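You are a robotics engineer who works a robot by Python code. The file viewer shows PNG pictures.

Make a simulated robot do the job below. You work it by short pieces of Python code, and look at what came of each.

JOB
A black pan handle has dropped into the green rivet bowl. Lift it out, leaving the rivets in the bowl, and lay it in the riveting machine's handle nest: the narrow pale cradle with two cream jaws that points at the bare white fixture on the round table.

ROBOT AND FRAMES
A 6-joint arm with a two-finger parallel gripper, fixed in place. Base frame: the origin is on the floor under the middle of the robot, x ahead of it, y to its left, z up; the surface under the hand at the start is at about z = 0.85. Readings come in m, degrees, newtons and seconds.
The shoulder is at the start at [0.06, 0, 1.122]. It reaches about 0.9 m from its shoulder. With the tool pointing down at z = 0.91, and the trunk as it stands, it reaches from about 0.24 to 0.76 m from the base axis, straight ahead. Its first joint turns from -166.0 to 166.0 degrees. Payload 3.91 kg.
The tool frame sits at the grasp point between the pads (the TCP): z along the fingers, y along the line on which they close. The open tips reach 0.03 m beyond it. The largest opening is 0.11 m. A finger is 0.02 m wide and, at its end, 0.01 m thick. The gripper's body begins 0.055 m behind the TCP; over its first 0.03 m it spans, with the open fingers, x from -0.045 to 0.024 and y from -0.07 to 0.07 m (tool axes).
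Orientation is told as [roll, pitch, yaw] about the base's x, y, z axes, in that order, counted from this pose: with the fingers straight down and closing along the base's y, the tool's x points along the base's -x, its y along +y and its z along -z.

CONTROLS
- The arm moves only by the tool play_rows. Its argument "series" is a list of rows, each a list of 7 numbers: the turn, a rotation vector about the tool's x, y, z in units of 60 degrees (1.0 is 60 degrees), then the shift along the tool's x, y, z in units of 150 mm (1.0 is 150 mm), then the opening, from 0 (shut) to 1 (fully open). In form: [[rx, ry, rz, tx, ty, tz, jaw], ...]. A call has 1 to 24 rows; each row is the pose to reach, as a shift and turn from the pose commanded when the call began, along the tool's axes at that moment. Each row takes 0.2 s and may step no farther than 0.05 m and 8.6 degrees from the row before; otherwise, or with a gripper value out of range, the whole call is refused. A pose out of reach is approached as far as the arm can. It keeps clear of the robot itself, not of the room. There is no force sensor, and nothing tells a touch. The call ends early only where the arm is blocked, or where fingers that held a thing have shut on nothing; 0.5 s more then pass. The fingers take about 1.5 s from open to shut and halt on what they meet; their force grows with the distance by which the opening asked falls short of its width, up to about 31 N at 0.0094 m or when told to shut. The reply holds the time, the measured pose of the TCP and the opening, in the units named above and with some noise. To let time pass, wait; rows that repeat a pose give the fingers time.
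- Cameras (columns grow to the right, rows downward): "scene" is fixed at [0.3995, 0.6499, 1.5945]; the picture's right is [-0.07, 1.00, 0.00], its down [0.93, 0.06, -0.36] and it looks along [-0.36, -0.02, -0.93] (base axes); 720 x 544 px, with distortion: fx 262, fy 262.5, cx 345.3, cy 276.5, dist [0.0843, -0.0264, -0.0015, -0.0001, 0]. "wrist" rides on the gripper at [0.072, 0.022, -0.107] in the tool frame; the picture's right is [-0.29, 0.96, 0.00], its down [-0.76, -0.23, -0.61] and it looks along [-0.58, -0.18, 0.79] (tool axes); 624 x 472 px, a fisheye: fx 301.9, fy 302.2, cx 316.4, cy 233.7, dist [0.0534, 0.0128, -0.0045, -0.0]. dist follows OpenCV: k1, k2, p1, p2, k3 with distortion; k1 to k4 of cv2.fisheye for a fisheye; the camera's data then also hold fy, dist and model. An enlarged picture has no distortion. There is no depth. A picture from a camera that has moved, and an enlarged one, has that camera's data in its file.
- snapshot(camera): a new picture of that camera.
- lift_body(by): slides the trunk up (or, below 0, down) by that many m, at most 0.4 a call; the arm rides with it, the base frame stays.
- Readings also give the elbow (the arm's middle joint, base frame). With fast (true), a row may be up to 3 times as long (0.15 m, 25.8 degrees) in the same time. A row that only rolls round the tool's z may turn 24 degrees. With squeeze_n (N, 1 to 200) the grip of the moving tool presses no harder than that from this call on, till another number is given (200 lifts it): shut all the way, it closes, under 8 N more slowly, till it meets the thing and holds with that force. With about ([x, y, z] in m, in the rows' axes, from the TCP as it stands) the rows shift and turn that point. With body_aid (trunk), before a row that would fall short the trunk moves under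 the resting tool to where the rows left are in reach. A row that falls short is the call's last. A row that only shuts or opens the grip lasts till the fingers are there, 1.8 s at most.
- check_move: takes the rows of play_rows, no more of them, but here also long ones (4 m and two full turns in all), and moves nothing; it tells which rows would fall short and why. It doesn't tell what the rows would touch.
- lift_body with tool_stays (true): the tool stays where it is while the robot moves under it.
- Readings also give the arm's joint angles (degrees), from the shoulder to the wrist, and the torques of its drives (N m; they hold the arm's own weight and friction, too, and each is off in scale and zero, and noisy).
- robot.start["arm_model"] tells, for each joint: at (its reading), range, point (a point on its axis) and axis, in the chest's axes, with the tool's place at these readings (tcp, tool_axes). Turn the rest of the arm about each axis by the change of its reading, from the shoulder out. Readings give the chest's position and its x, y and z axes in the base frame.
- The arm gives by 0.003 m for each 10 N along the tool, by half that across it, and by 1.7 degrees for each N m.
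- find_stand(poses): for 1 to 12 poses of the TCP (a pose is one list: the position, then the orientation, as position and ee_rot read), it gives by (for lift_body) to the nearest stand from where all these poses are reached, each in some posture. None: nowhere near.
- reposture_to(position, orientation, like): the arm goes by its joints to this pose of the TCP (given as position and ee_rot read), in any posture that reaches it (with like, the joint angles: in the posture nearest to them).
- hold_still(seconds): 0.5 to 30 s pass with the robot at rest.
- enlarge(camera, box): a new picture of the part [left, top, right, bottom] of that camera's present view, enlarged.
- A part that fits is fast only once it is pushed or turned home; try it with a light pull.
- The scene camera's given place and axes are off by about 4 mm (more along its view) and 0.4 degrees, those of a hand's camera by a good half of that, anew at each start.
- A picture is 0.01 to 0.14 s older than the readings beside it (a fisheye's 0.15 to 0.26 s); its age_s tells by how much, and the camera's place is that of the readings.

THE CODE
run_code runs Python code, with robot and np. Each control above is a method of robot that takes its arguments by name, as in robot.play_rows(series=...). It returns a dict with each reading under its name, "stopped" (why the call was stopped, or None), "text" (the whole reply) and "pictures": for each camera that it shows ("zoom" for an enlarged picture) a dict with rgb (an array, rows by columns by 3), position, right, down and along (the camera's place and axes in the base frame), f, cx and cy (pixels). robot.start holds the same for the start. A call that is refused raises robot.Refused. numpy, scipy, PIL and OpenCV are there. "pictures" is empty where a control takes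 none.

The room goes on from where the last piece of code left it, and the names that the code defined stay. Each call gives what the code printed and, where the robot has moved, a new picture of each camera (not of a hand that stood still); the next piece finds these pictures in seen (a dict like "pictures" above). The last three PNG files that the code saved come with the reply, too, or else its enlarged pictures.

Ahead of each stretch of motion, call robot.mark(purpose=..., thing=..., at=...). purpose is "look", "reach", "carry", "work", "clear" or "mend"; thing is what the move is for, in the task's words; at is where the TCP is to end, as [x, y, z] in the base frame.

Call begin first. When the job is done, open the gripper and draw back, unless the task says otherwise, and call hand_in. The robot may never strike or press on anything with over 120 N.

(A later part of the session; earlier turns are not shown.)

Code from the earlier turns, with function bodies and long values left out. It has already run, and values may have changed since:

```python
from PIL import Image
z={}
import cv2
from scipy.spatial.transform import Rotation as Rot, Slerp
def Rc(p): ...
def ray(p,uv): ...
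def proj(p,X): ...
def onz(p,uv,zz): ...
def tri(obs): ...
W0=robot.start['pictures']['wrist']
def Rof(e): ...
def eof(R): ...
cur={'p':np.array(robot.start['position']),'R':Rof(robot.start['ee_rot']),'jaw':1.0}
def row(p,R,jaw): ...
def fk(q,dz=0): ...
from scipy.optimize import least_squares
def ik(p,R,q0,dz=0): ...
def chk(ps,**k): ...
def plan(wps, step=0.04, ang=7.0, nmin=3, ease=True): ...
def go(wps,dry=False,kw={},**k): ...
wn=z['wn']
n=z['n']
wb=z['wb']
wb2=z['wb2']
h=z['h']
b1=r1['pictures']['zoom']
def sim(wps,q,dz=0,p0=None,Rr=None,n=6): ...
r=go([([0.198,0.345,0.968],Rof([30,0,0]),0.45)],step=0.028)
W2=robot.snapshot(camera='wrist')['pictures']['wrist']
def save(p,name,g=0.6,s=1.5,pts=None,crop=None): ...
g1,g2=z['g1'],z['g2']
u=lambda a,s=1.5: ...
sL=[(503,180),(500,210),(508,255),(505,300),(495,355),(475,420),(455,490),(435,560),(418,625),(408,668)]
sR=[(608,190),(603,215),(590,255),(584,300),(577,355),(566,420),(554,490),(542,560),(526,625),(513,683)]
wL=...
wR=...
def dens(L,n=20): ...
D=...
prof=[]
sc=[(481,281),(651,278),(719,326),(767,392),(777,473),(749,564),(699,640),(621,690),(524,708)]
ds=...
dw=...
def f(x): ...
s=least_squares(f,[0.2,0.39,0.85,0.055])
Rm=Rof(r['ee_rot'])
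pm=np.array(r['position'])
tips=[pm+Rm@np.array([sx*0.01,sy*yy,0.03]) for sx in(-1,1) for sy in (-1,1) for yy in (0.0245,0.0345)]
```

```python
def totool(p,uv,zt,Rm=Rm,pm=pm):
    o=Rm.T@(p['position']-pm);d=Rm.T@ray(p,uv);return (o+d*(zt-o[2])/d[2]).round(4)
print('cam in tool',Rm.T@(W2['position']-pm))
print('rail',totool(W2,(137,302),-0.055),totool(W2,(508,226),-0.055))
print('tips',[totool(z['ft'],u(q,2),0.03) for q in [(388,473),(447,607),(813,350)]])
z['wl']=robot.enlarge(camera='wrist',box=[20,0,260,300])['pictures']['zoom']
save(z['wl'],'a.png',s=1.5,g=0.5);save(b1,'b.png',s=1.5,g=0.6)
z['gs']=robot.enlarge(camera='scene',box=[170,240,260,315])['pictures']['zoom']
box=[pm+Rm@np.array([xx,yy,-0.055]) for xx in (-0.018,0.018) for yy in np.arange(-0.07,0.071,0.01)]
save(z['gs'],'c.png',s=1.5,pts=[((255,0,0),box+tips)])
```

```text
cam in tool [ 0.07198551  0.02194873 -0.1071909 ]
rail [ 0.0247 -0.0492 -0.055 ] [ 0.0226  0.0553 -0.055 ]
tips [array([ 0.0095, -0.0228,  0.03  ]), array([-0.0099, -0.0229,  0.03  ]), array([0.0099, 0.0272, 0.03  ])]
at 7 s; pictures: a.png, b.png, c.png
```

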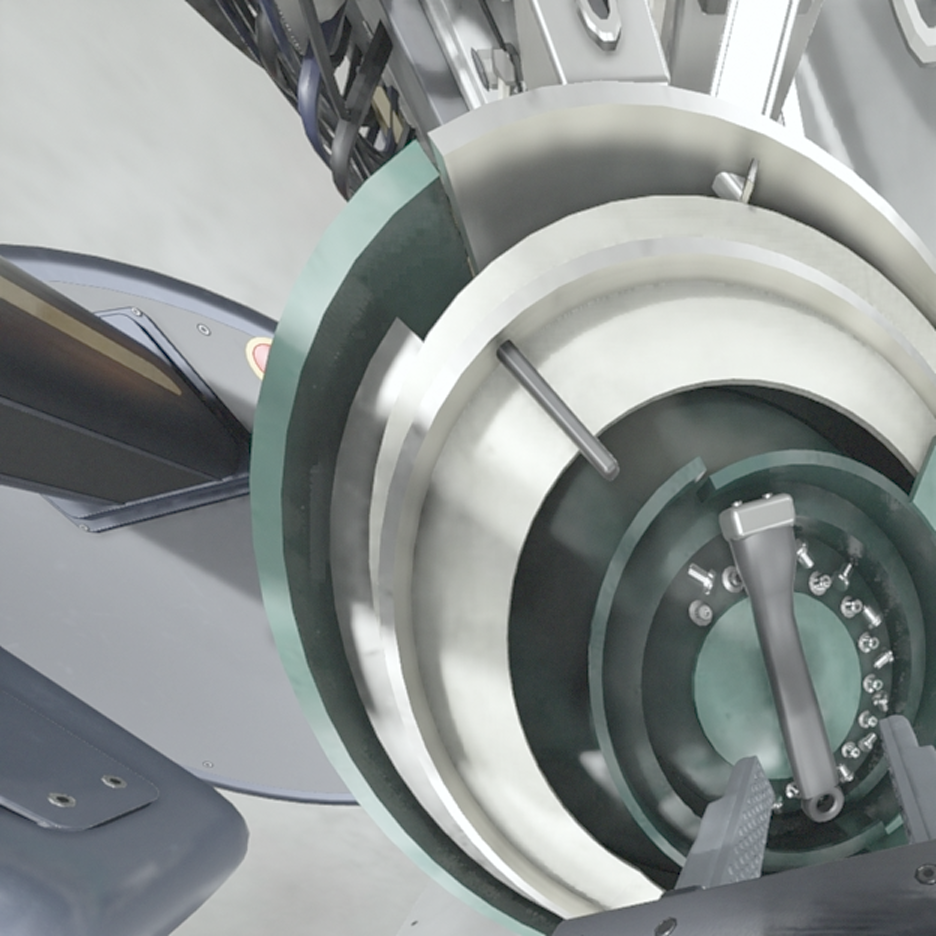

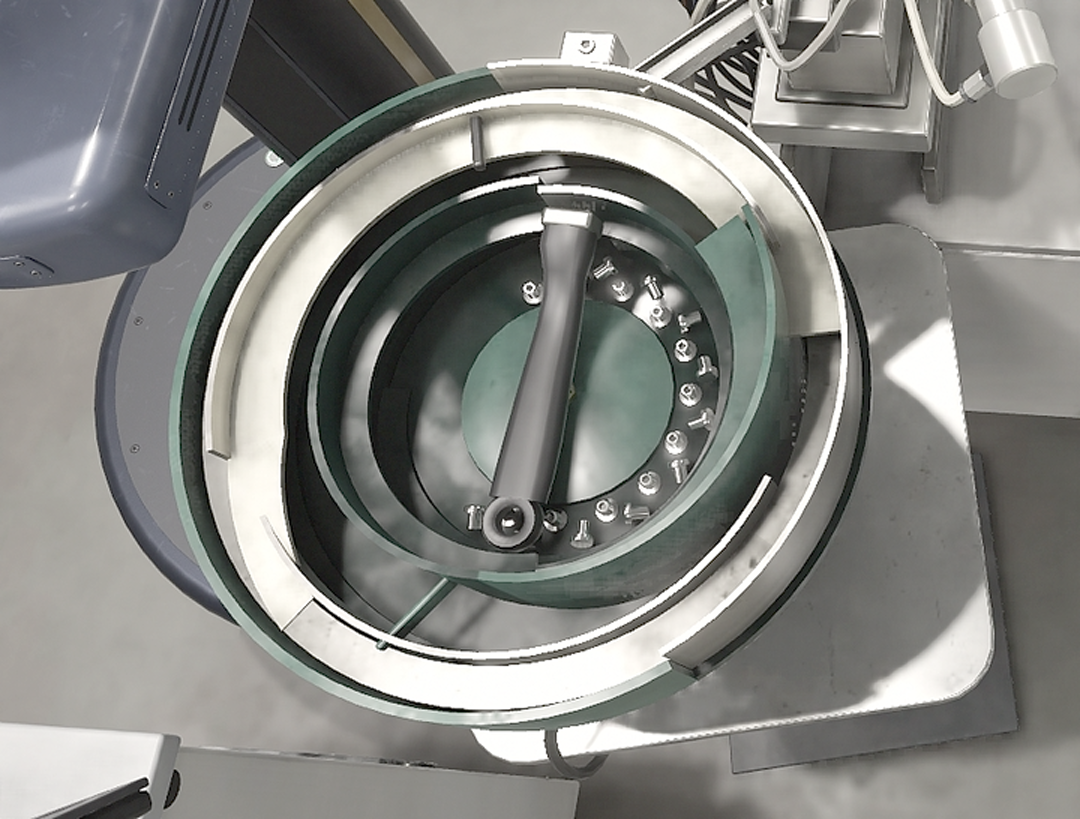

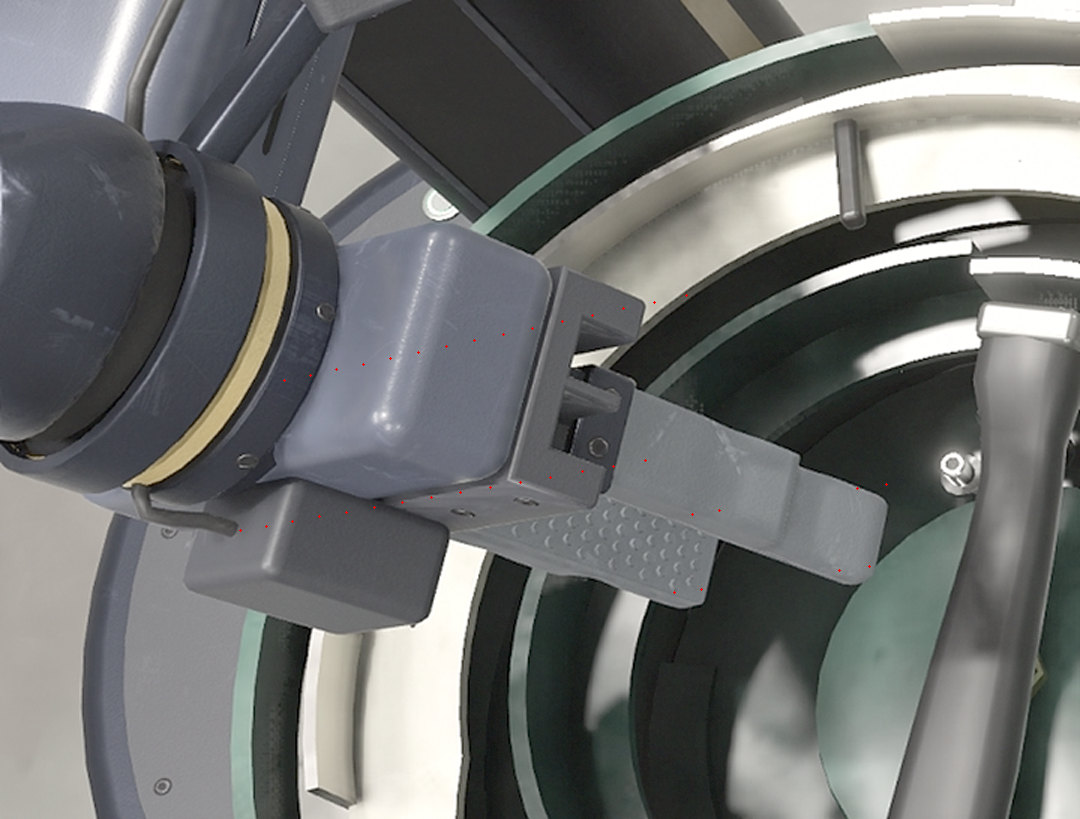

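```python
poses=[(np.array(robot.start['position']),Rof(robot.start['ee_rot'])),(np.array([0.0509,0.5461,1.05]),Rof([0,-0.2,0.1])),(pm,Rm)]
hs=z['hs'];gs=z['gs'];wl=z['wl'];ft=z['ft']
tracks={}
for i,(a,b) in enumerate([((293,254),(290,254)),((410,250),(364,273)),((294,329),(310,315)),((400,326),(388,336)),((295,391),(333,379))]): tracks['hole%d'%i]=[(0,z['w1'],a),('s',z['f'],b)]
tracks['disc']=[(0,W0,(605,39)),('s',z['f'],(399,158))]
for name,a,b in [('jawL front',(357,288),(300,82)),('jawL rear',(326,388),(302,172)),('jawR front',(443,257),(390,86)),('jawR rear',(401,366),(393,178)),('jawR rear bottom',(364,371),(376,198)),('screw1',(299,342),(282,143)),('screw2',(274,451),(283,277)),('post',(416,380),(428,205)),('railL',(285,484),(299,312)),('railR',(342,467),(391,318)),('bolt',(411,544),(461,376)),('brass',(158,455),(146,345))]: tracks[name]=[(1,wn,a),('s',n,b)]
tracks['nut']=[(1,wb,(93,116)),('s',b1,(391,30))]
tracks['pin']=[(1,wb,(124,310)),('s',h,(258,37)),(2,wl,u((611,469)))]
tracks['rA']=[(2,g1,u((203,641))),('s',h,u((481,281)))]
tracks['rB']=[(2,g1,u((761,499))),('s',h,u((719,326)))]
tracks['rC']=[(2,g1,u((910,611))),('s',h,u((767,392)))]
tracks['rD']=[(2,g2,u((855,137))),('s',h,u((749,564))),(1,wb2,(535,371))]
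tracks['rE']=[(2,g2,u((826,333))),('s',h,u((699,640))),(1,wb2,(528,432))]
tracks['rF']=[(2,g2,u((732,502))),('s',h,u((621,690))),(1,wb2,(487,477))]
tracks['ferr']=[(2,g1,u((478,188))),('s',h,u((553,150))),(1,wb2,(125,236))]
tracks['ring']=[(2,g2,u((571,777))),('s',h,u((442,719)))]
names=list(tracks)
def corr(k,p,x,pose=None):
    q=dict(p);R=Rc(p);o=np.array(p['position'])
    if k=='s': R=Rot.from_rotvec(x[3:6]).as_matrix()@R;o=o+x[:3]
    else:
        Rt=(poses[k] if pose is None else pose)[1]
        R=Rot.from_rotvec(Rt@x[9:12]).as_matrix()@R;o=o+Rt@x[6:9]
        if pose is None: R=Rot.from_rotvec(x[15+6*k:18+6*k]).as_matrix()@R;o=o+x[12+6*k:15+6*k]
    q.update(position=o,right=R[:,0],down=R[:,1],along=R[:,2]);return q
sig=np.r_[[.004]*3,[.007]*3,[.0025]*3,[.004]*3,([.0008]*3+[.002]*3)*3]
toolpts=[((0.01,-0.025,0.03),ft,u((388,473),2)),((-0.01,-0.025,0.03),ft,u((447,607),2)),((0.01,0.025,0.03),ft,u((813,350),2))]
def res(x):
    out=[x[:30]/sig];X=x[30:].reshape(-1,3)
    for nm,P in zip(names,X):
        for k,p,a in tracks[nm]:
            q=corr(k,p,x);d=P-q['position'];d/=np.linalg.norm(d);out.append(np.cross(d,ray(q,a))/(0.0008 if k=='s' else 0.002))
    for t,p,a in toolpts:
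        q=corr(2,p,x,poses[2]);d=pm+Rm@t-q['position'];d/=np.linalg.norm(d);out.append(np.cross(d,ray(q,a))/0.002)
    for t,a in [((-0.01,-0.025,0.03),(701,604)),((0,0.028,0.03),(880,540))]:
        q=corr('s',gs,x);d=pm+x[24:27]+Rm@t-q['position'];d/=np.linalg.norm(d);out.append(np.cross(d,ray(q,u(a)))/0.0012)
    return np.concatenate(out)
x0=np.r_[np.zeros(30),np.concatenate([tri([(p,a) for k,p,a in tracks[nm]])[0] for nm in names])]
s=least_squares(res,x0,loss='soft_l1',x_scale=0.002);cal=s.x[:30]
print('cost',s.cost,len(s.fun));print((cal.reshape(-1,6)*1000).round(1))
for nm,P in zip(names,s.x[30:].reshape(-1,3)): print(nm,P.round(4))
hc=corr('s',h,cal);g1c=corr(2,g1,cal);g2c=corr(2,g2,cal)
def section(D,xs_,c0):
    out=[]
    for x in xs_:
        c=np.array(c0)
        for it in range(4):
            ln={}
            for k,(o,ds) in D.items():
                t=((c-o[1:])@ds[:,1:].T)/np.sum(ds[:,1:]**2,1);xs=o[0]+t*ds[:,0];d=ds[np.argmin(abs(xs-x))]
                nn=np.array([-d[2],d[1]]);nn/=np.linalg.norm(nn);ln[k]=(nn,nn@o[1:])
            A=np.array([ln['sL'][0]+ln['sR'][0],ln['wL'][0]+ln['wR'][0]]);c=np.linalg.solve(A,[ln['sL'][1]+ln['sR'][1],ln['wL'][1]+ln['wR'][1]])
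        out.append([x,*c,2*abs(ln['sL'][0]@c-ln['sL'][1]),2*abs(ln['wL'][0]@c-ln['wL'][1])])
    return np.array(out)
sw=lambda L:[(g1c if p is g1 else g2c,a) for p,a in L]
D={'sL':(hc['position'],dens([(hc,a) for a in sL])),'sR':(hc['position'],dens([(hc,a) for a in sR])),'wL':(g1c['position'],dens(sw(wL))),'wR':(g1c['position'],dens(sw(wR)))}
prof=section(D,np.arange(0.13,0.265,0.01),[0.385,0.87]);print(prof.round(4))
b1c=corr('s',b1,cal);wlc=corr(2,wl,cal)
def curve(pa,A,pb,B):
    Bd=[np.array(a)*(1-t)+t*np.array(b) for a,b in zip(B[:-1],B[1:]) for t in np.linspace(0,1,30)]
    for a in A: print('  ',min([tri([(pa,u(a)),(pb,u(b))]) for b in Bd],key=lambda t:t[1][0]))
print('inner wall');curve(wlc,[(620,555),(600,620),(596,680),(608,760),(640,825)],b1c,[(480,190),(420,218),(370,262),(335,315),(315,380),(316,440),(335,490),(380,540)])
print('pale wall');curve(wlc,[(395,500),(387,600),(400,700),(435,790)],b1c,[(330,180),(275,230),(235,295),(213,360),(208,420),(209,450)])
print('outer');curve(wlc,[(267,480),(280,620),(330,750),(400,840)],b1c,[(300,165),(240,230),(200,300),(178,380),(178,470),(200,550)])
```

```text
cost 11.03663549281709 228
[[-0.8 -2.3 -2.3 -0.7  3.6 -1.8]
 [ 0.3 -1.9 -0.4  0.3 -0.5  2. ]
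 [ 0.1 -0.2 -0.1 -0.4  0.2 -0.7]
 [-0.3  0.4  0.2  0.9  0.2  0.6]
 [ 0.3 -0.1  0.  -0.9 -0.8 -1. ]]
hole0 [-0.2099  0.7931  0.918 ]
hole1 [-0.1963  0.8456  0.9183]
hole2 [-0.1573  0.8067  0.918 ]
hole3 [-0.143   0.8604  0.9178]
hole4 [-0.1046  0.8213  0.9177]
disc [-0.3751  0.898   0.8511]
jawL front [-0.0096  0.7859  0.8995]
jawL rear [0.0375 0.7861 0.899 ]
jawR front [-0.0096  0.8274  0.9   ]
jawR rear [0.0386 0.8272 0.9009]
jawR rear bottom [0.0388 0.8243 0.8802]
screw1 [0.0089 0.7819 0.8721]
screw2 [0.0784 0.7822 0.8719]
post [0.0503 0.843  0.8988]
railL [0.1024 0.786  0.8878]
railR [0.102  0.8276 0.8868]
bolt [0.1502 0.8404 0.9457]
brass [0.0782 0.7296 0.7749]
nut [0.02   0.3824 0.9012]
pin [0.0947 0.3383 0.8987]
rA [0.1443 0.359  0.8516]
rB [0.1532 0.4303 0.8506]
rC [0.1719 0.4474 0.8505]
rD [0.2225 0.4502 0.8503]
rE [0.2449 0.4396 0.8505]
rF [0.2602 0.42   0.85  ]
ferr [0.1186 0.3876 0.8934]
ring [0.2739 0.379  0.8665]
[[0.13   0.3871 0.883  0.028  0.0276]
 [0.14   0.3867 0.8798 0.0243 0.0245]
 [0.15   0.3863 0.8743 0.0217 0.0218]
 [0.16   0.3858 0.8704 0.0214 0.0212]
 [0.17   0.3854 0.8684 0.0218 0.0221]
 [0.18   0.3848 0.8672 0.0226 0.0232]
 [0.19   0.3842 0.8666 0.0238 0.024 ]
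 [0.2    0.3836 0.866  0.0248 0.0252]
 [0.21   0.383  0.8653 0.0257 0.0261]
 [0.22   0.3824 0.8645 0.0267 0.027 ]
 [0.23   0.3818 0.864  0.0274 0.0276]
 [0.24   0.3812 0.8638 0.0275 0.028 ]
 [0.25   0.3807 0.8638 0.0275 0.0284]
 [0.26   0.3803 0.8636 0.0275 0.0274]]
inner wall
   (array([0.1157, 0.3283, 0.8984]), [0.0002, 0.0002])
   (array([0.1306, 0.3113, 0.9012]), [0.0001, 0.0001])
   (array([0.147 , 0.2991, 0.9021]), [0.0002, 0.0002])
   (array([0.1751, 0.2857, 0.901 ]), [0.0002, 0.0002])
   (array([0.2077, 0.2802, 0.8985]), [0.0001, 0.0001])
pale wall
   (array([0.1061, 0.2793, 0.924 ]), [0.0126, 0.0126])
   (array([0.1079, 0.2619, 0.9   ]), [0.0004, 0.0004])
   (array([0.1311, 0.2458, 0.9005]), [0.0002, 0.0002])
   (array([0.1591, 0.2325, 0.8982]), [0.0, 0.0])
outer
   (array([0.0976, 0.2605, 0.9213]), [0.0128, 0.0128])
   (array([0.1033, 0.2345, 0.8905]), [0.0002, 0.0002])
   (array([0.1366, 0.2178, 0.8929]), [0.0001, 0.0001])
   (array([0.2255, 0.08  , 0.655 ]), [0.0, 0.0])
at 7 s; pictures: none, as the robot has not moved
```

```python
def avg(cam,box,N=6):
    ps=[robot.enlarge(camera=cam,box=box)['pictures']['zoom'] for i in range(N)]
    p=dict(ps[0]);p['rgb']=np.mean([q['rgb'].astype(float) for q in ps],0)
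    for k in ('position','right','down','along'): p[k]=np.mean([q[k] for q in ps],0)
    return p
ds_=corr('s',avg('scene',[238,278,284,324]),cal);dw_=corr(2,avg('wrist',[215,60,355,210]),cal)
def ortho(p,zf,x0=0.14,y0=0.325,N=500,res=0.00025):
    X,Y=np.meshgrid(x0+np.arange(N)*res,y0+np.arange(N)*res,indexing='ij');Z=zf(X,Y)
    uv=proj(p,np.c_[X.ravel(),Y.ravel(),Z.ravel()]).reshape(N,N,2).astype(np.float32)
    return cv2.remap(p['rgb'].astype(np.float32),uv[...,0],uv[...,1],cv2.INTER_LINEAR)
def hp(im):
    g=np.log(im[...,1]+5);return cv2.GaussianBlur(g,(0,0),2)-cv2.GaussianBlur(g,(0,0),10)
rows_=[]
for H in (0.006,0.014):
    zf=lambda X,Y:0.842+H*np.clip(1-np.hypot(X-0.202,Y-0.388)/0.0576,0,1)
    rows_.append(np.hstack([np.clip(128+2500*hp(ortho(p,zf)),0,255) for p in (ds_,dw_)]))
Image.fromarray(np.vstack(rows_).astype(np.uint8)).save('a.png')
print(tri([(g2c,u((40,300))),(hc,u((410,460)))]))
for cx,cy in [(0.2,0.345),(0.2,0.355),(0.185,0.355),(0.215,0.355),(0.2,0.42),(0.185,0.42),(0.2,0.43)]:
    sc_=[]
    for zz in np.arange(0.835,0.862,0.001):
        a,b=[hp(ortho(p,lambda X,Y:zz+0*X,cx-0.02,cy-0.02,160))[45:115,55:105] for p in (ds_,dw_)]
        sc_.append((np.corrcoef(a.ravel(),b.ravel())[0,1].round(2),zz.round(3)))
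    print(cx,cy,round(np.hypot(cx-.202,cy-.388),3),max(sc_))
```

```text
(array([0.1972, 0.3473, 0.8456]), [0.0005, 0.0005])
0.2 0.345 0.043 (np.float64(0.8), np.float64(0.846))
0.2 0.355 0.033 (np.float64(0.31), np.float64(0.84))
0.185 0.355 0.037 (np.float64(0.33), np.float64(0.856))
0.215 0.355 0.035 (np.float64(0.5), np.float64(0.838))
0.2 0.42 0.032 (np.float64(0.85), np.float64(0.848))
0.185 0.42 0.036 (np.float64(0.89), np.float64(0.847))
0.2 0.43 0.042 (np.float64(0.67), np.float64(0.846))
at 7 s; pictures: a.png
```

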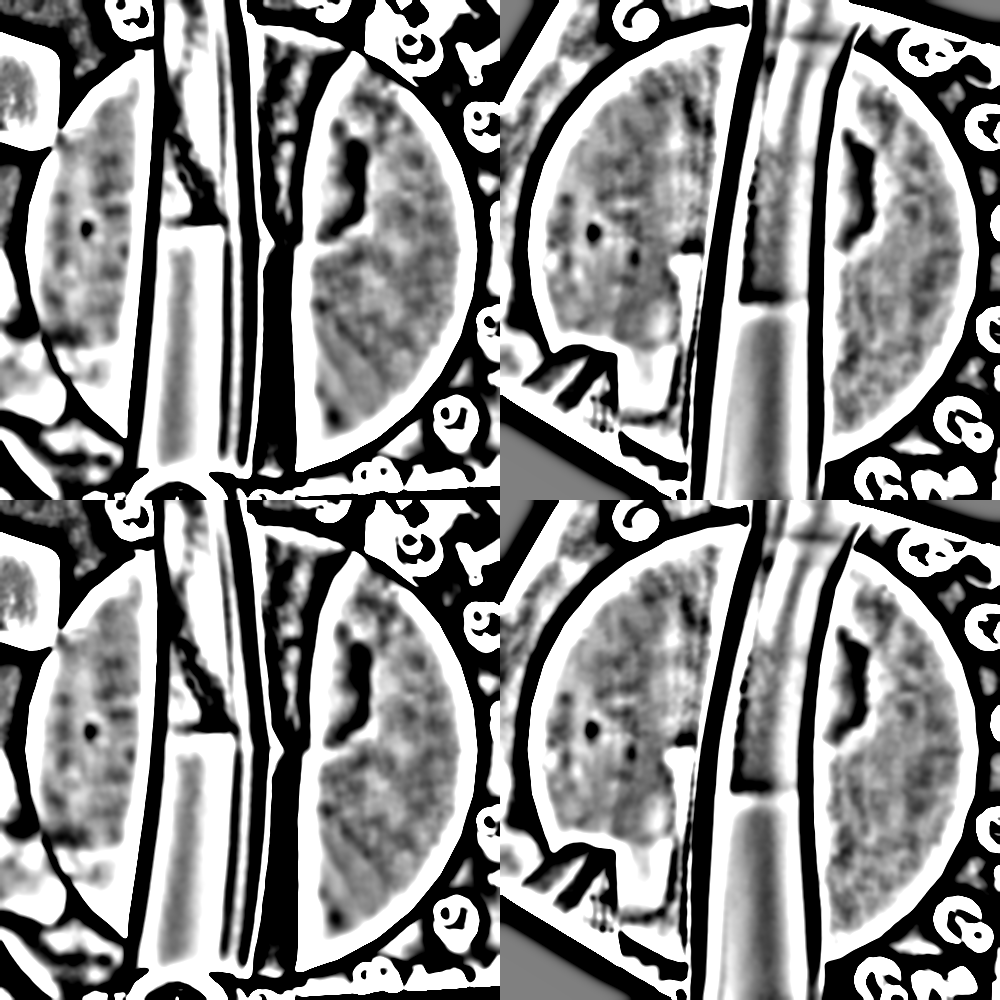

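```python
ms=[robot.snapshot(camera='wrist') for i in range(6)]
print([ (m.get('position'),m.get('ee_rot')) for m in ms])
pmeas=np.mean([m['position'] for m in ms],0) if ms[0].get('position') else pm
off=pmeas-cur['p'];print('off',off)
Rg=Rof([30.1,2.7,-3.2]);Hc=np.array([0.19,0.3842,0.8666])
Pg=Hc-0.024*Rg[:,2]+0.001*Rg[:,1]
print(Pg)
robot.mark(purpose='reach',thing='black pan handle',at=[float(v) for v in Pg])
r=go([(Pg-off-0.035*Rg[:,2],Rg,0.31),(Pg-off,Rg,0.31)],step=0.013)
z['k']=robot.enlarge(camera='wrist',box=[200,60,440,300])['pictures']['zoom']
z['ks']=robot.enlarge(camera='scene',box=[215,255,295,335])['pictures']['zoom']
save(z['k'],'a.png');save(z['ks'],'b.png')
```

```text
[(None, None), (None, None), (None, None), (None, None), (None, None), (None, None)]
off [ 0.0024 -0.0016  0.0003]
[0.19037658 0.37299039 0.88784154]
10 rows: every row is in reach
time: 8.9
position: [0.1889, 0.3715, 0.8893]
ee_rot: [29.7, 2.4, -3.2]
finger_gap: 0.0339
joint angles: [-63.9, 45.3, 0.0, 119.1, 130.8, 17.4, -61.1]
joint torques: [0.62, -11.64, -1.25, -2.9, 0.09, 0.39, 0.06]
elbow: [0.1618, 0.2141, 1.4003]
joints allow a turn about the tool's z of: [230.0, -110.0]
trunk travel left (down, up): [-0.562, 0.028]
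chest position: [-0.0006, 0.001, 1.1235]
chest axes: [[1.0, -0.0001, 0.0], [0.0001, 1.0, -0.0009], [0.0, 0.0009, 1.0]]
at 9 s; pictures: scene, wrist, a.png, b.png
```

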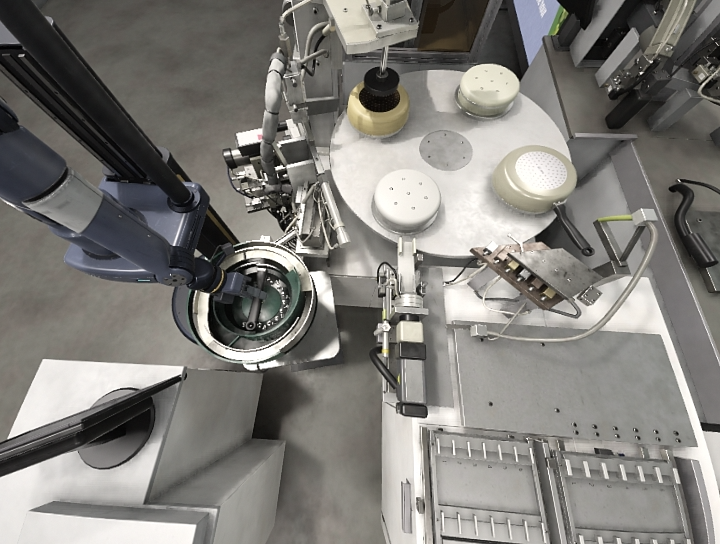

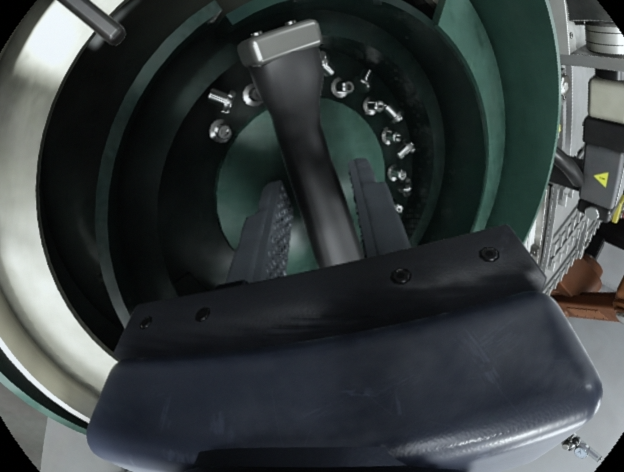

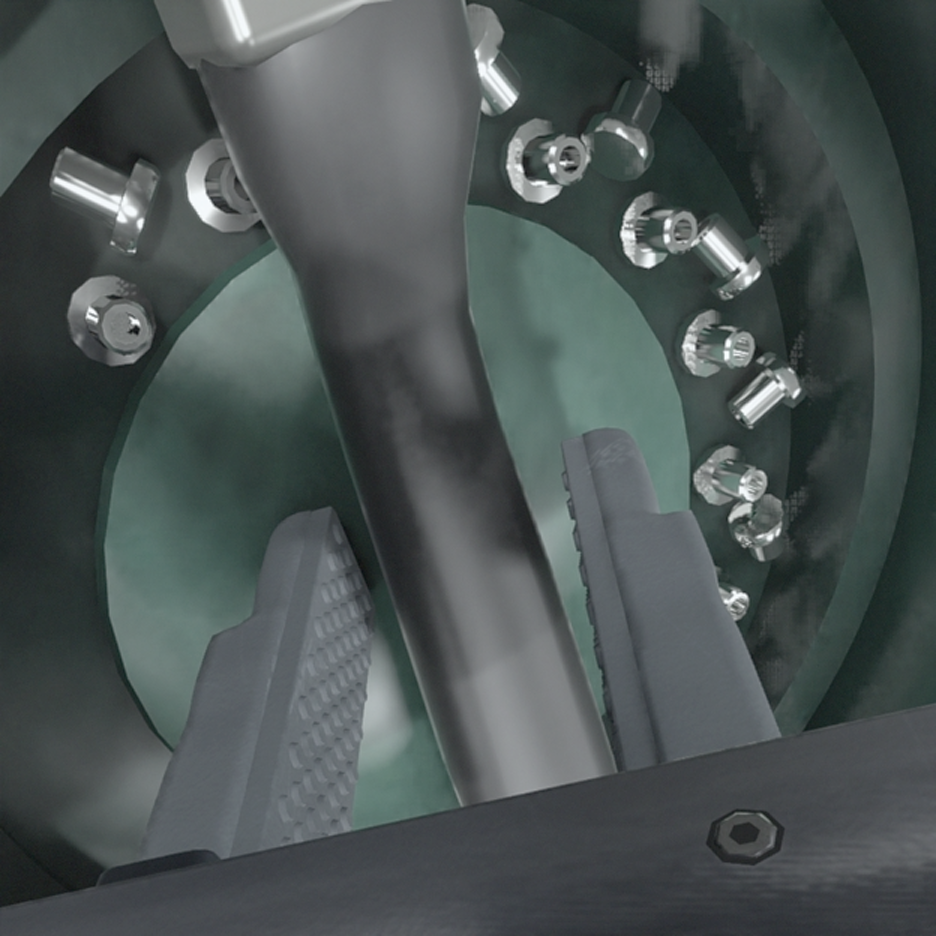

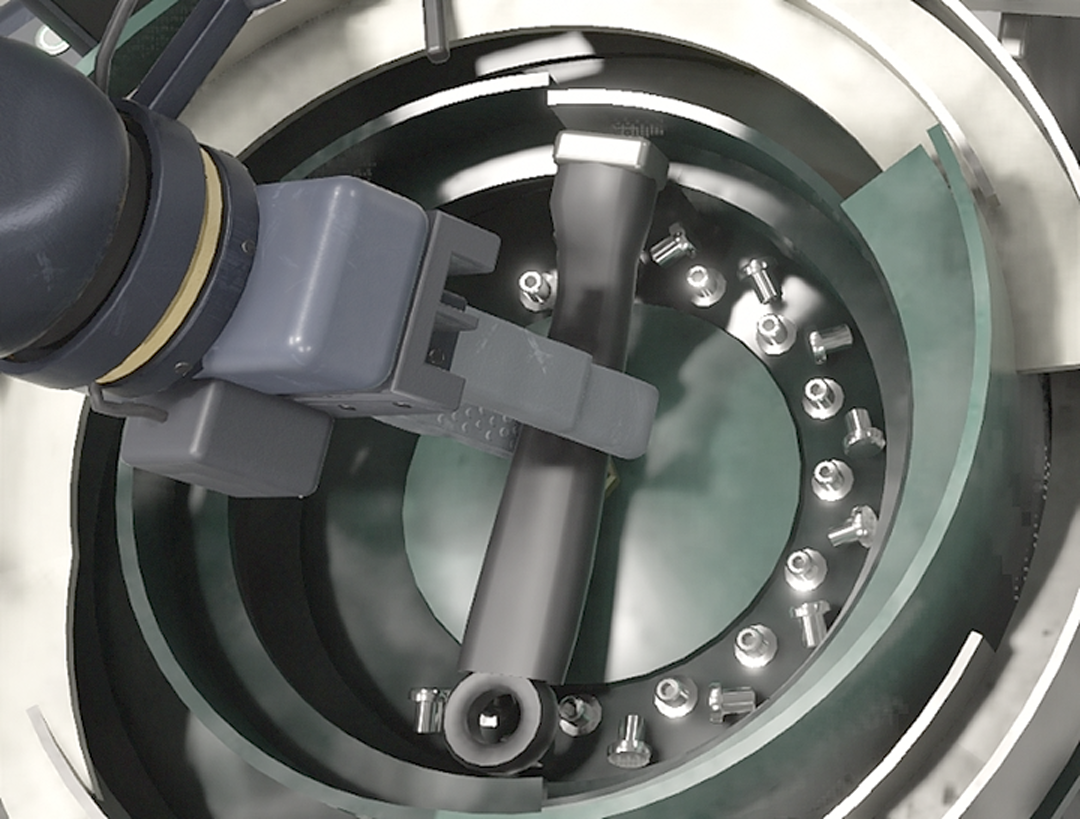

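```python
def pose(r): return (np.array(r['position']),Rof(r['ee_rot']))
P3=pose(r);kc=corr(3,z['k'],cal,P3)
kL=[(200,70),(235,170),(290,262),(320,365),(355,490),(395,610),(430,720),(462,805)]
kR=[(480,90),(467,200),(472,320),(500,425),(540,545),(580,665),(616,772)]
D3=dict(D);D3['wL']=(kc['position'],dens([(kc,a) for a in kL]));D3['wR']=(kc['position'],dens([(kc,a) for a in kR]))
pr3=section(D3,np.arange(0.15,0.225,0.01),[0.385,0.87]);print(pr3.round(4))
print(((pr3[:,:3]-P3[0])@P3[1]).round(4))
print(tri([(kc,u((127,327))),(hc,u((481,281)))]),tri([(kc,u((567,158))),(hc,u((719,326)))]))
z['kf']=robot.enlarge(camera='wrist',box=[215,5,375,165])['pictures']['zoom']
```

```text
[[0.15   0.3863 0.8742 0.0217 0.0213]
 [0.16   0.3857 0.8702 0.0214 0.0208]
 [0.17   0.3852 0.8678 0.0218 0.0218]
 [0.18   0.3846 0.8667 0.0226 0.0228]
 [0.19   0.384  0.8662 0.0238 0.0238]
 [0.2    0.3834 0.8655 0.0248 0.0248]
 [0.21   0.3828 0.8646 0.0257 0.0259]
 [0.22   0.3822 0.864  0.0267 0.0268]]
[[ 0.039   0.0027  0.0208]
 [ 0.0288  0.0008  0.0239]
 [ 0.0187 -0.0001  0.0256]
 [ 0.0087 -0.0004  0.0262]
 [-0.0014 -0.0005  0.0263]
 [-0.0114 -0.0007  0.0265]
 [-0.0215 -0.001   0.0268]
 [-0.0315 -0.0011  0.027 ]]
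(array([0.1438, 0.3591, 0.8511]), [0.0003, 0.0003]) (array([0.1525, 0.4303, 0.8498]), [0.0003, 0.0003])
at 9 s; pictures: 095_zoom.png
```

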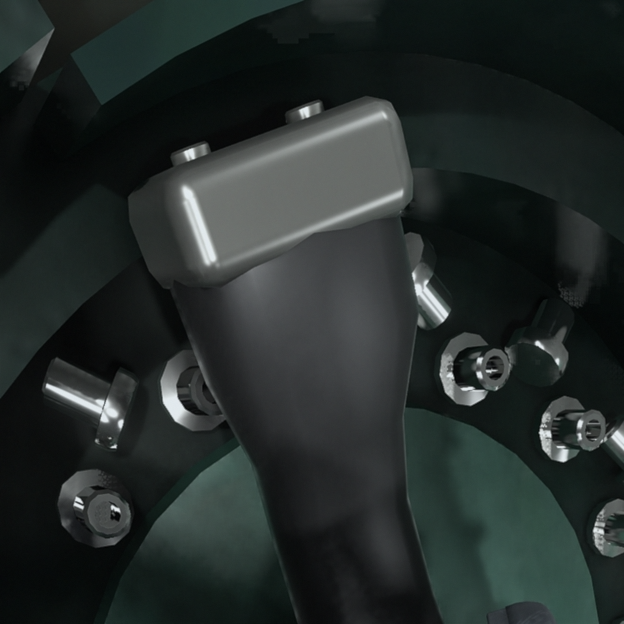

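```python
pn=cur['p']+0.0025*cur['R'][:,2]
robot.mark(purpose='reach',thing='black pan handle',at=[float(v) for v in P3[0]+0.0025*cur['R'][:,2]])
r=robot.play_rows(series=[row(cur['p']+0.001*cur['R'][:,2],cur['R'],0.26),row(pn,cur['R'],0.22),row(pn,cur['R'],0.0)],squeeze_n=18);print(r['text'])
cur.update(p=pn,jaw=0.0)
z['k2']=robot.enlarge(camera='wrist',box=[190,0,450,280])['pictures']['zoom']
z['ks2']=robot.enlarge(camera='scene',box=[215,255,295,335])['pictures']['zoom']
save(z['k2'],'a.png');save(z['ks2'],'b.png')
```

```text
time: 10.0
position: [0.1889, 0.3717, 0.8873]
ee_rot: [29.8, 2.5, -3.3]
finger_gap: 0.0244
joint angles: [-64.0, 45.5, 0.0, 118.8, 130.7, 17.2, -60.7]
joint torques: [0.11, -11.68, -0.47, -2.85, 0.21, 0.51, -0.06]
elbow: [0.1672, 0.2129, 1.397]
joints allow a turn about the tool's z of: [230.0, -110.0]
trunk travel left (down, up): [-0.562, 0.028]
chest position: [-0.0003, 0.0008, 1.1223]
chest axes: [[1.0, -0.0001, 0.0001], [0.0001, 1.0, -0.0006], [-0.0001, 0.0006, 1.0]]
at 10 s; pictures: scene, wrist, a.png, b.png
```

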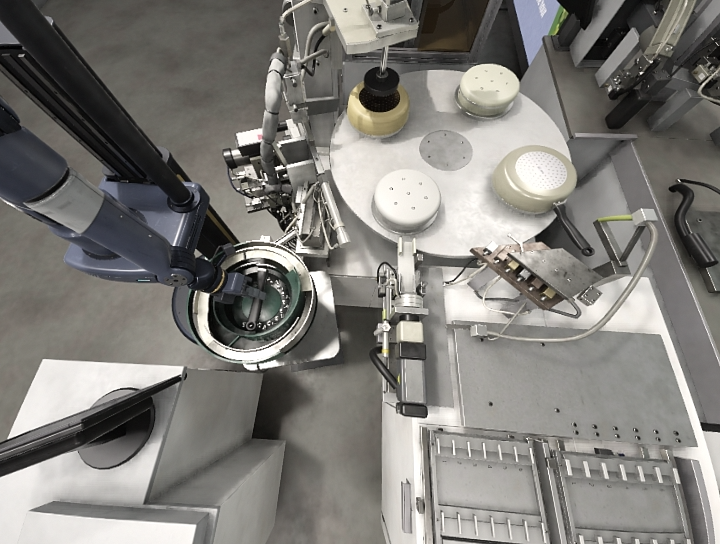

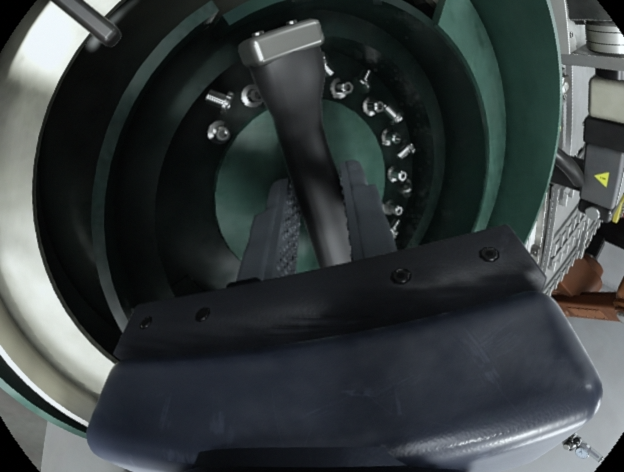

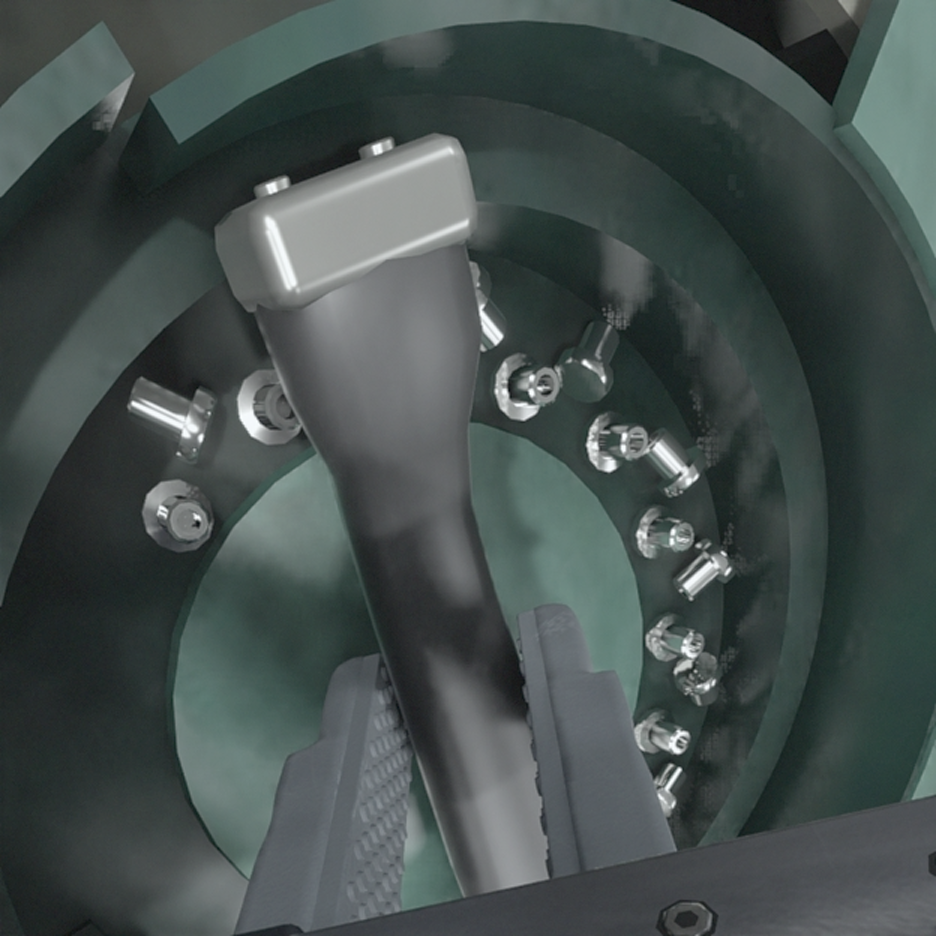

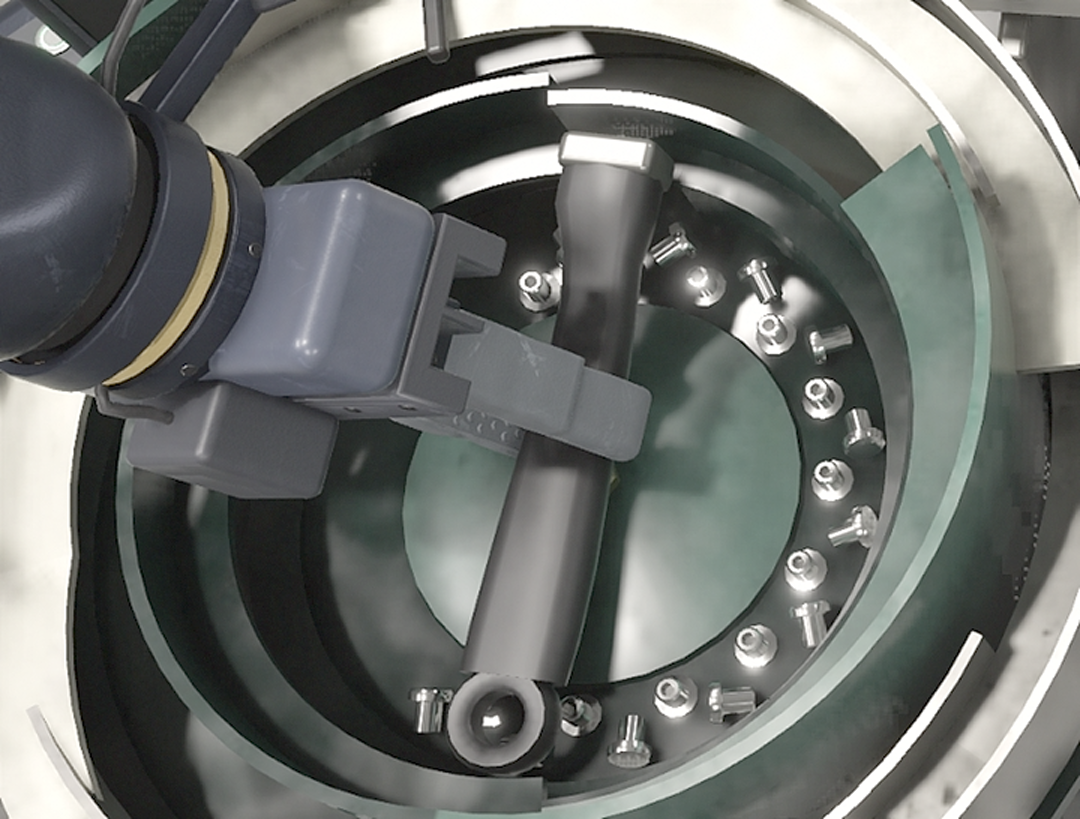

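```python
P4=pose(r)
pl=cur['p']+[0,0.012,0.09]
robot.mark(purpose='carry',thing='black pan handle',at=[float(v) for v in pl])
r=go([(cur['p']+[0,0,0.045],cur['R'],0.0),(pl,cur['R'],0.0)],step=0.016)
z['k3']=robot.enlarge(camera='wrist',box=[190,0,450,280])['pictures']['zoom']
z['ks3']=robot.enlarge(camera='scene',box=[205,258,295,343])['pictures']['zoom']
save(z['k3'],'a.png');save(z['ks3'],'b.png')
```

```text
9 rows: every row is in reach
time: 12.3
position: [0.1896, 0.3877, 0.9754]
ee_rot: [29.9, 2.5, -3.3]
finger_gap: 0.0244
joint angles: [-65.0, 29.8, 0.0, 117.3, 67.4, 13.9, 5.4]
joint torques: [0.64, -11.45, 0.31, -3.77, 0.26, -0.25, 0.02]
elbow: [0.1257, 0.1426, 1.4522]
joints allow a turn about the tool's z of: [170.0, -180.0]
trunk travel left (down, up): [-0.562, 0.028]
chest position: [0.0011, 0.0019, 1.1222]
chest axes: [[1.0, 0.0, 0.0], [0.0, 1.0, -0.0013], [0.0, 0.0013, 1.0]]
at 12 s; pictures: scene, wrist, a.png, b.png
```

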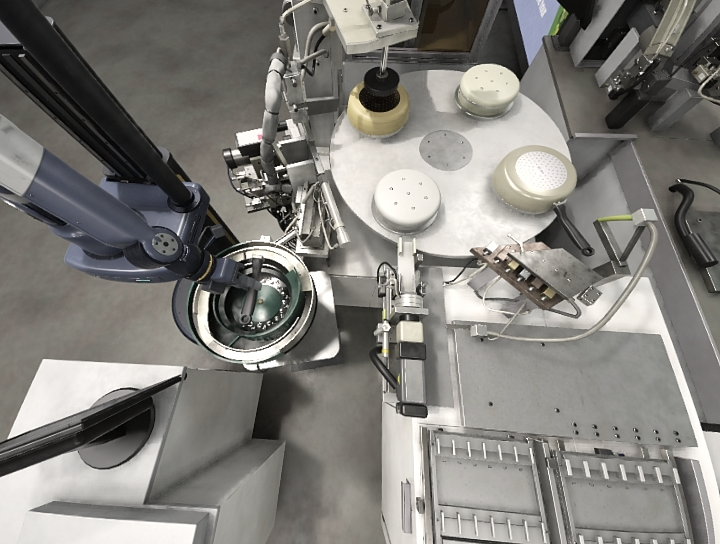

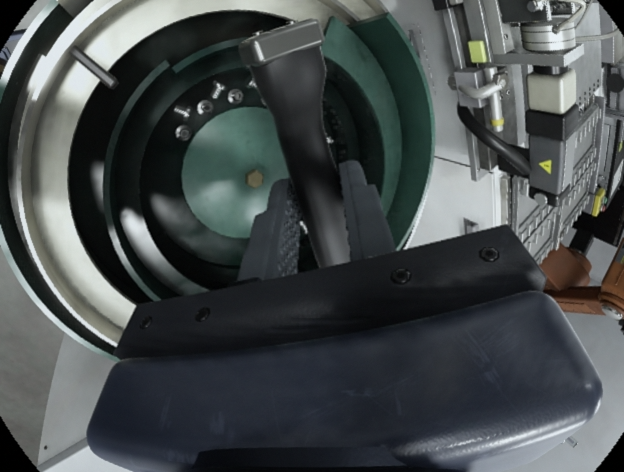

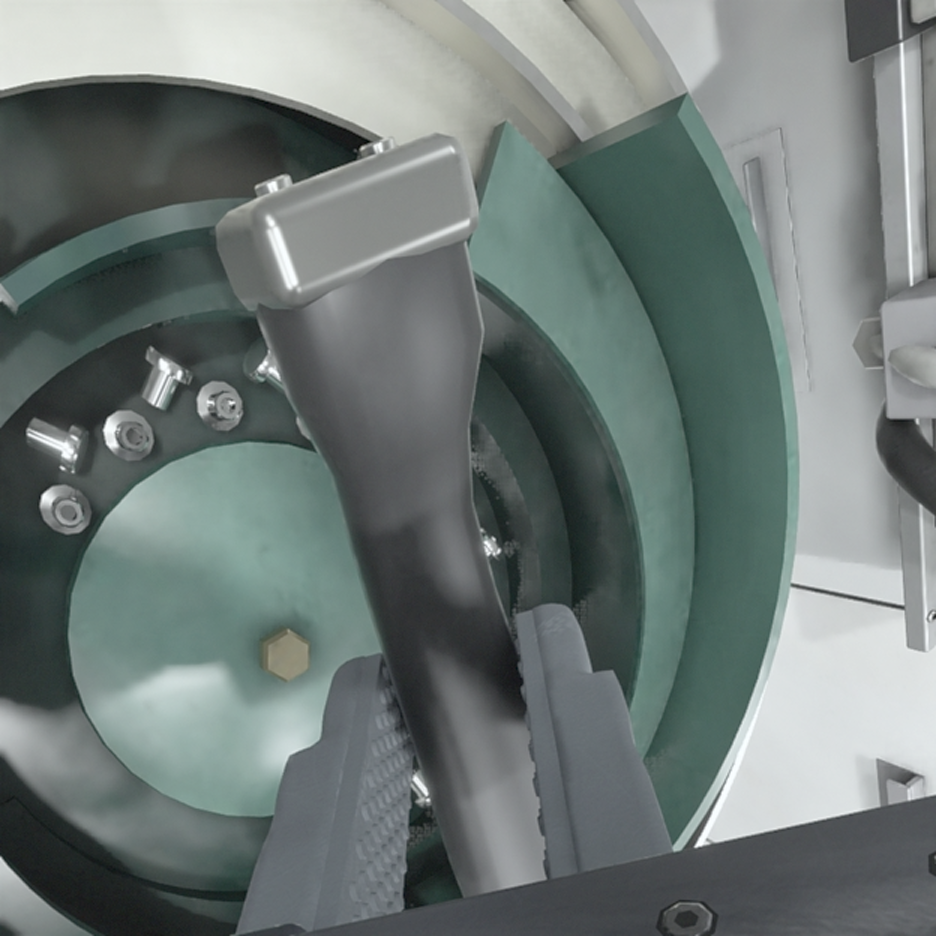

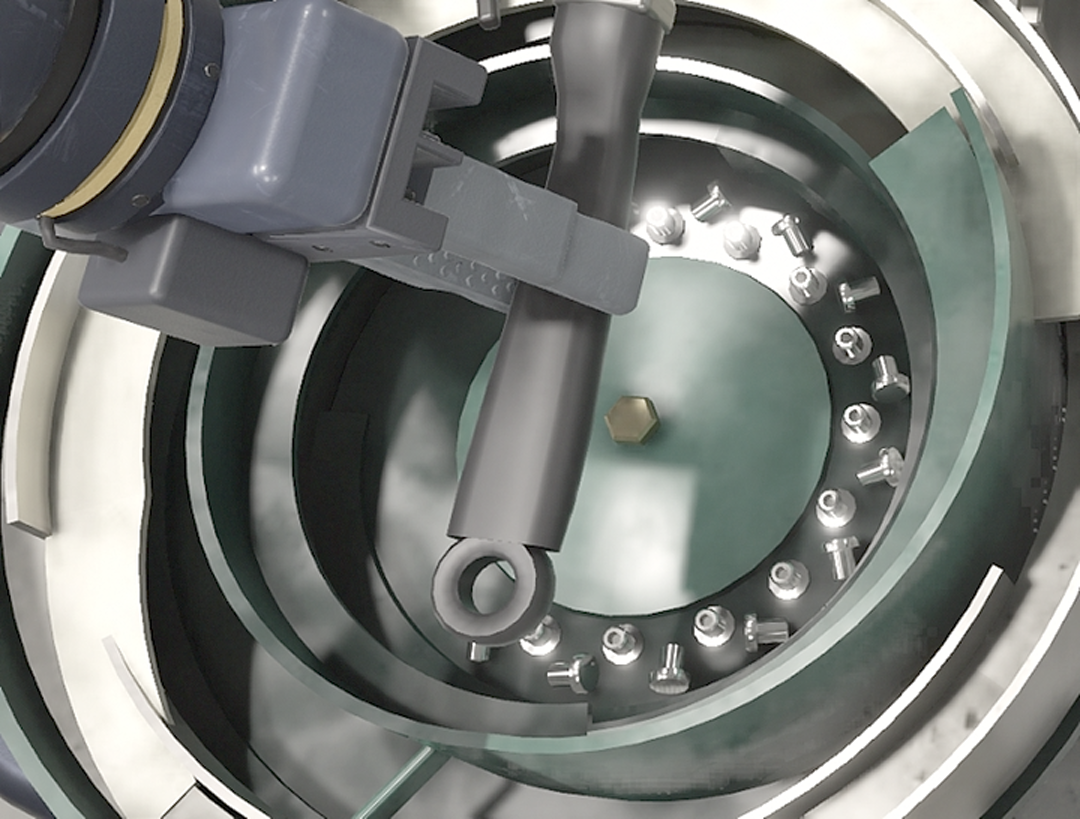

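```python
Rn=Rof([30.2,0,0]);pa=np.array([0.057,0.795,0.972])
robot.mark(purpose='carry',thing='black pan handle',at=[float(v) for v in pa])
r=go([([0.125,0.57,1.02],Rof([30.2,1.3,-1.6]),0.0),([0.064,0.755,1.012],Rn,0.0),(pa,Rn,0.0)],step=0.028)
z['p1']=robot.enlarge(camera='wrist',box=[170,0,450,290])['pictures']['zoom']
z['ps1']=robot.enlarge(camera='scene',box=[365,215,455,310])['pictures']['zoom']
save(z['p1'],'a.png',g=1);save(z['ps1'],'b.png',g=1)
```

```text
19 rows: every row is in reach
time: 16.5
position: [0.0585, 0.7926, 0.9728]
ee_rot: [30.3, 0.1, 0.1]
finger_gap: 0.0244
joint angles: [-90.0, 80.9, 0.0, 13.9, 0.1, 54.8, 89.9]
joint torques: [0.97, -24.59, -0.75, -9.25, -0.05, -0.9, -0.05]
elbow: [0.0602, 0.3552, 1.2101]
joints allow a turn about the tool's z of: [80.0, -260.0]
trunk travel left (down, up): [-0.562, 0.028]
chest position: [-0.0014, 0.0034, 1.1218]
chest axes: [[1.0, 0.0, 0.0003], [0.0, 1.0, -0.0023], [-0.0003, 0.0023, 1.0]]
at 16 s; pictures: scene, wrist, a.png, b.png
```

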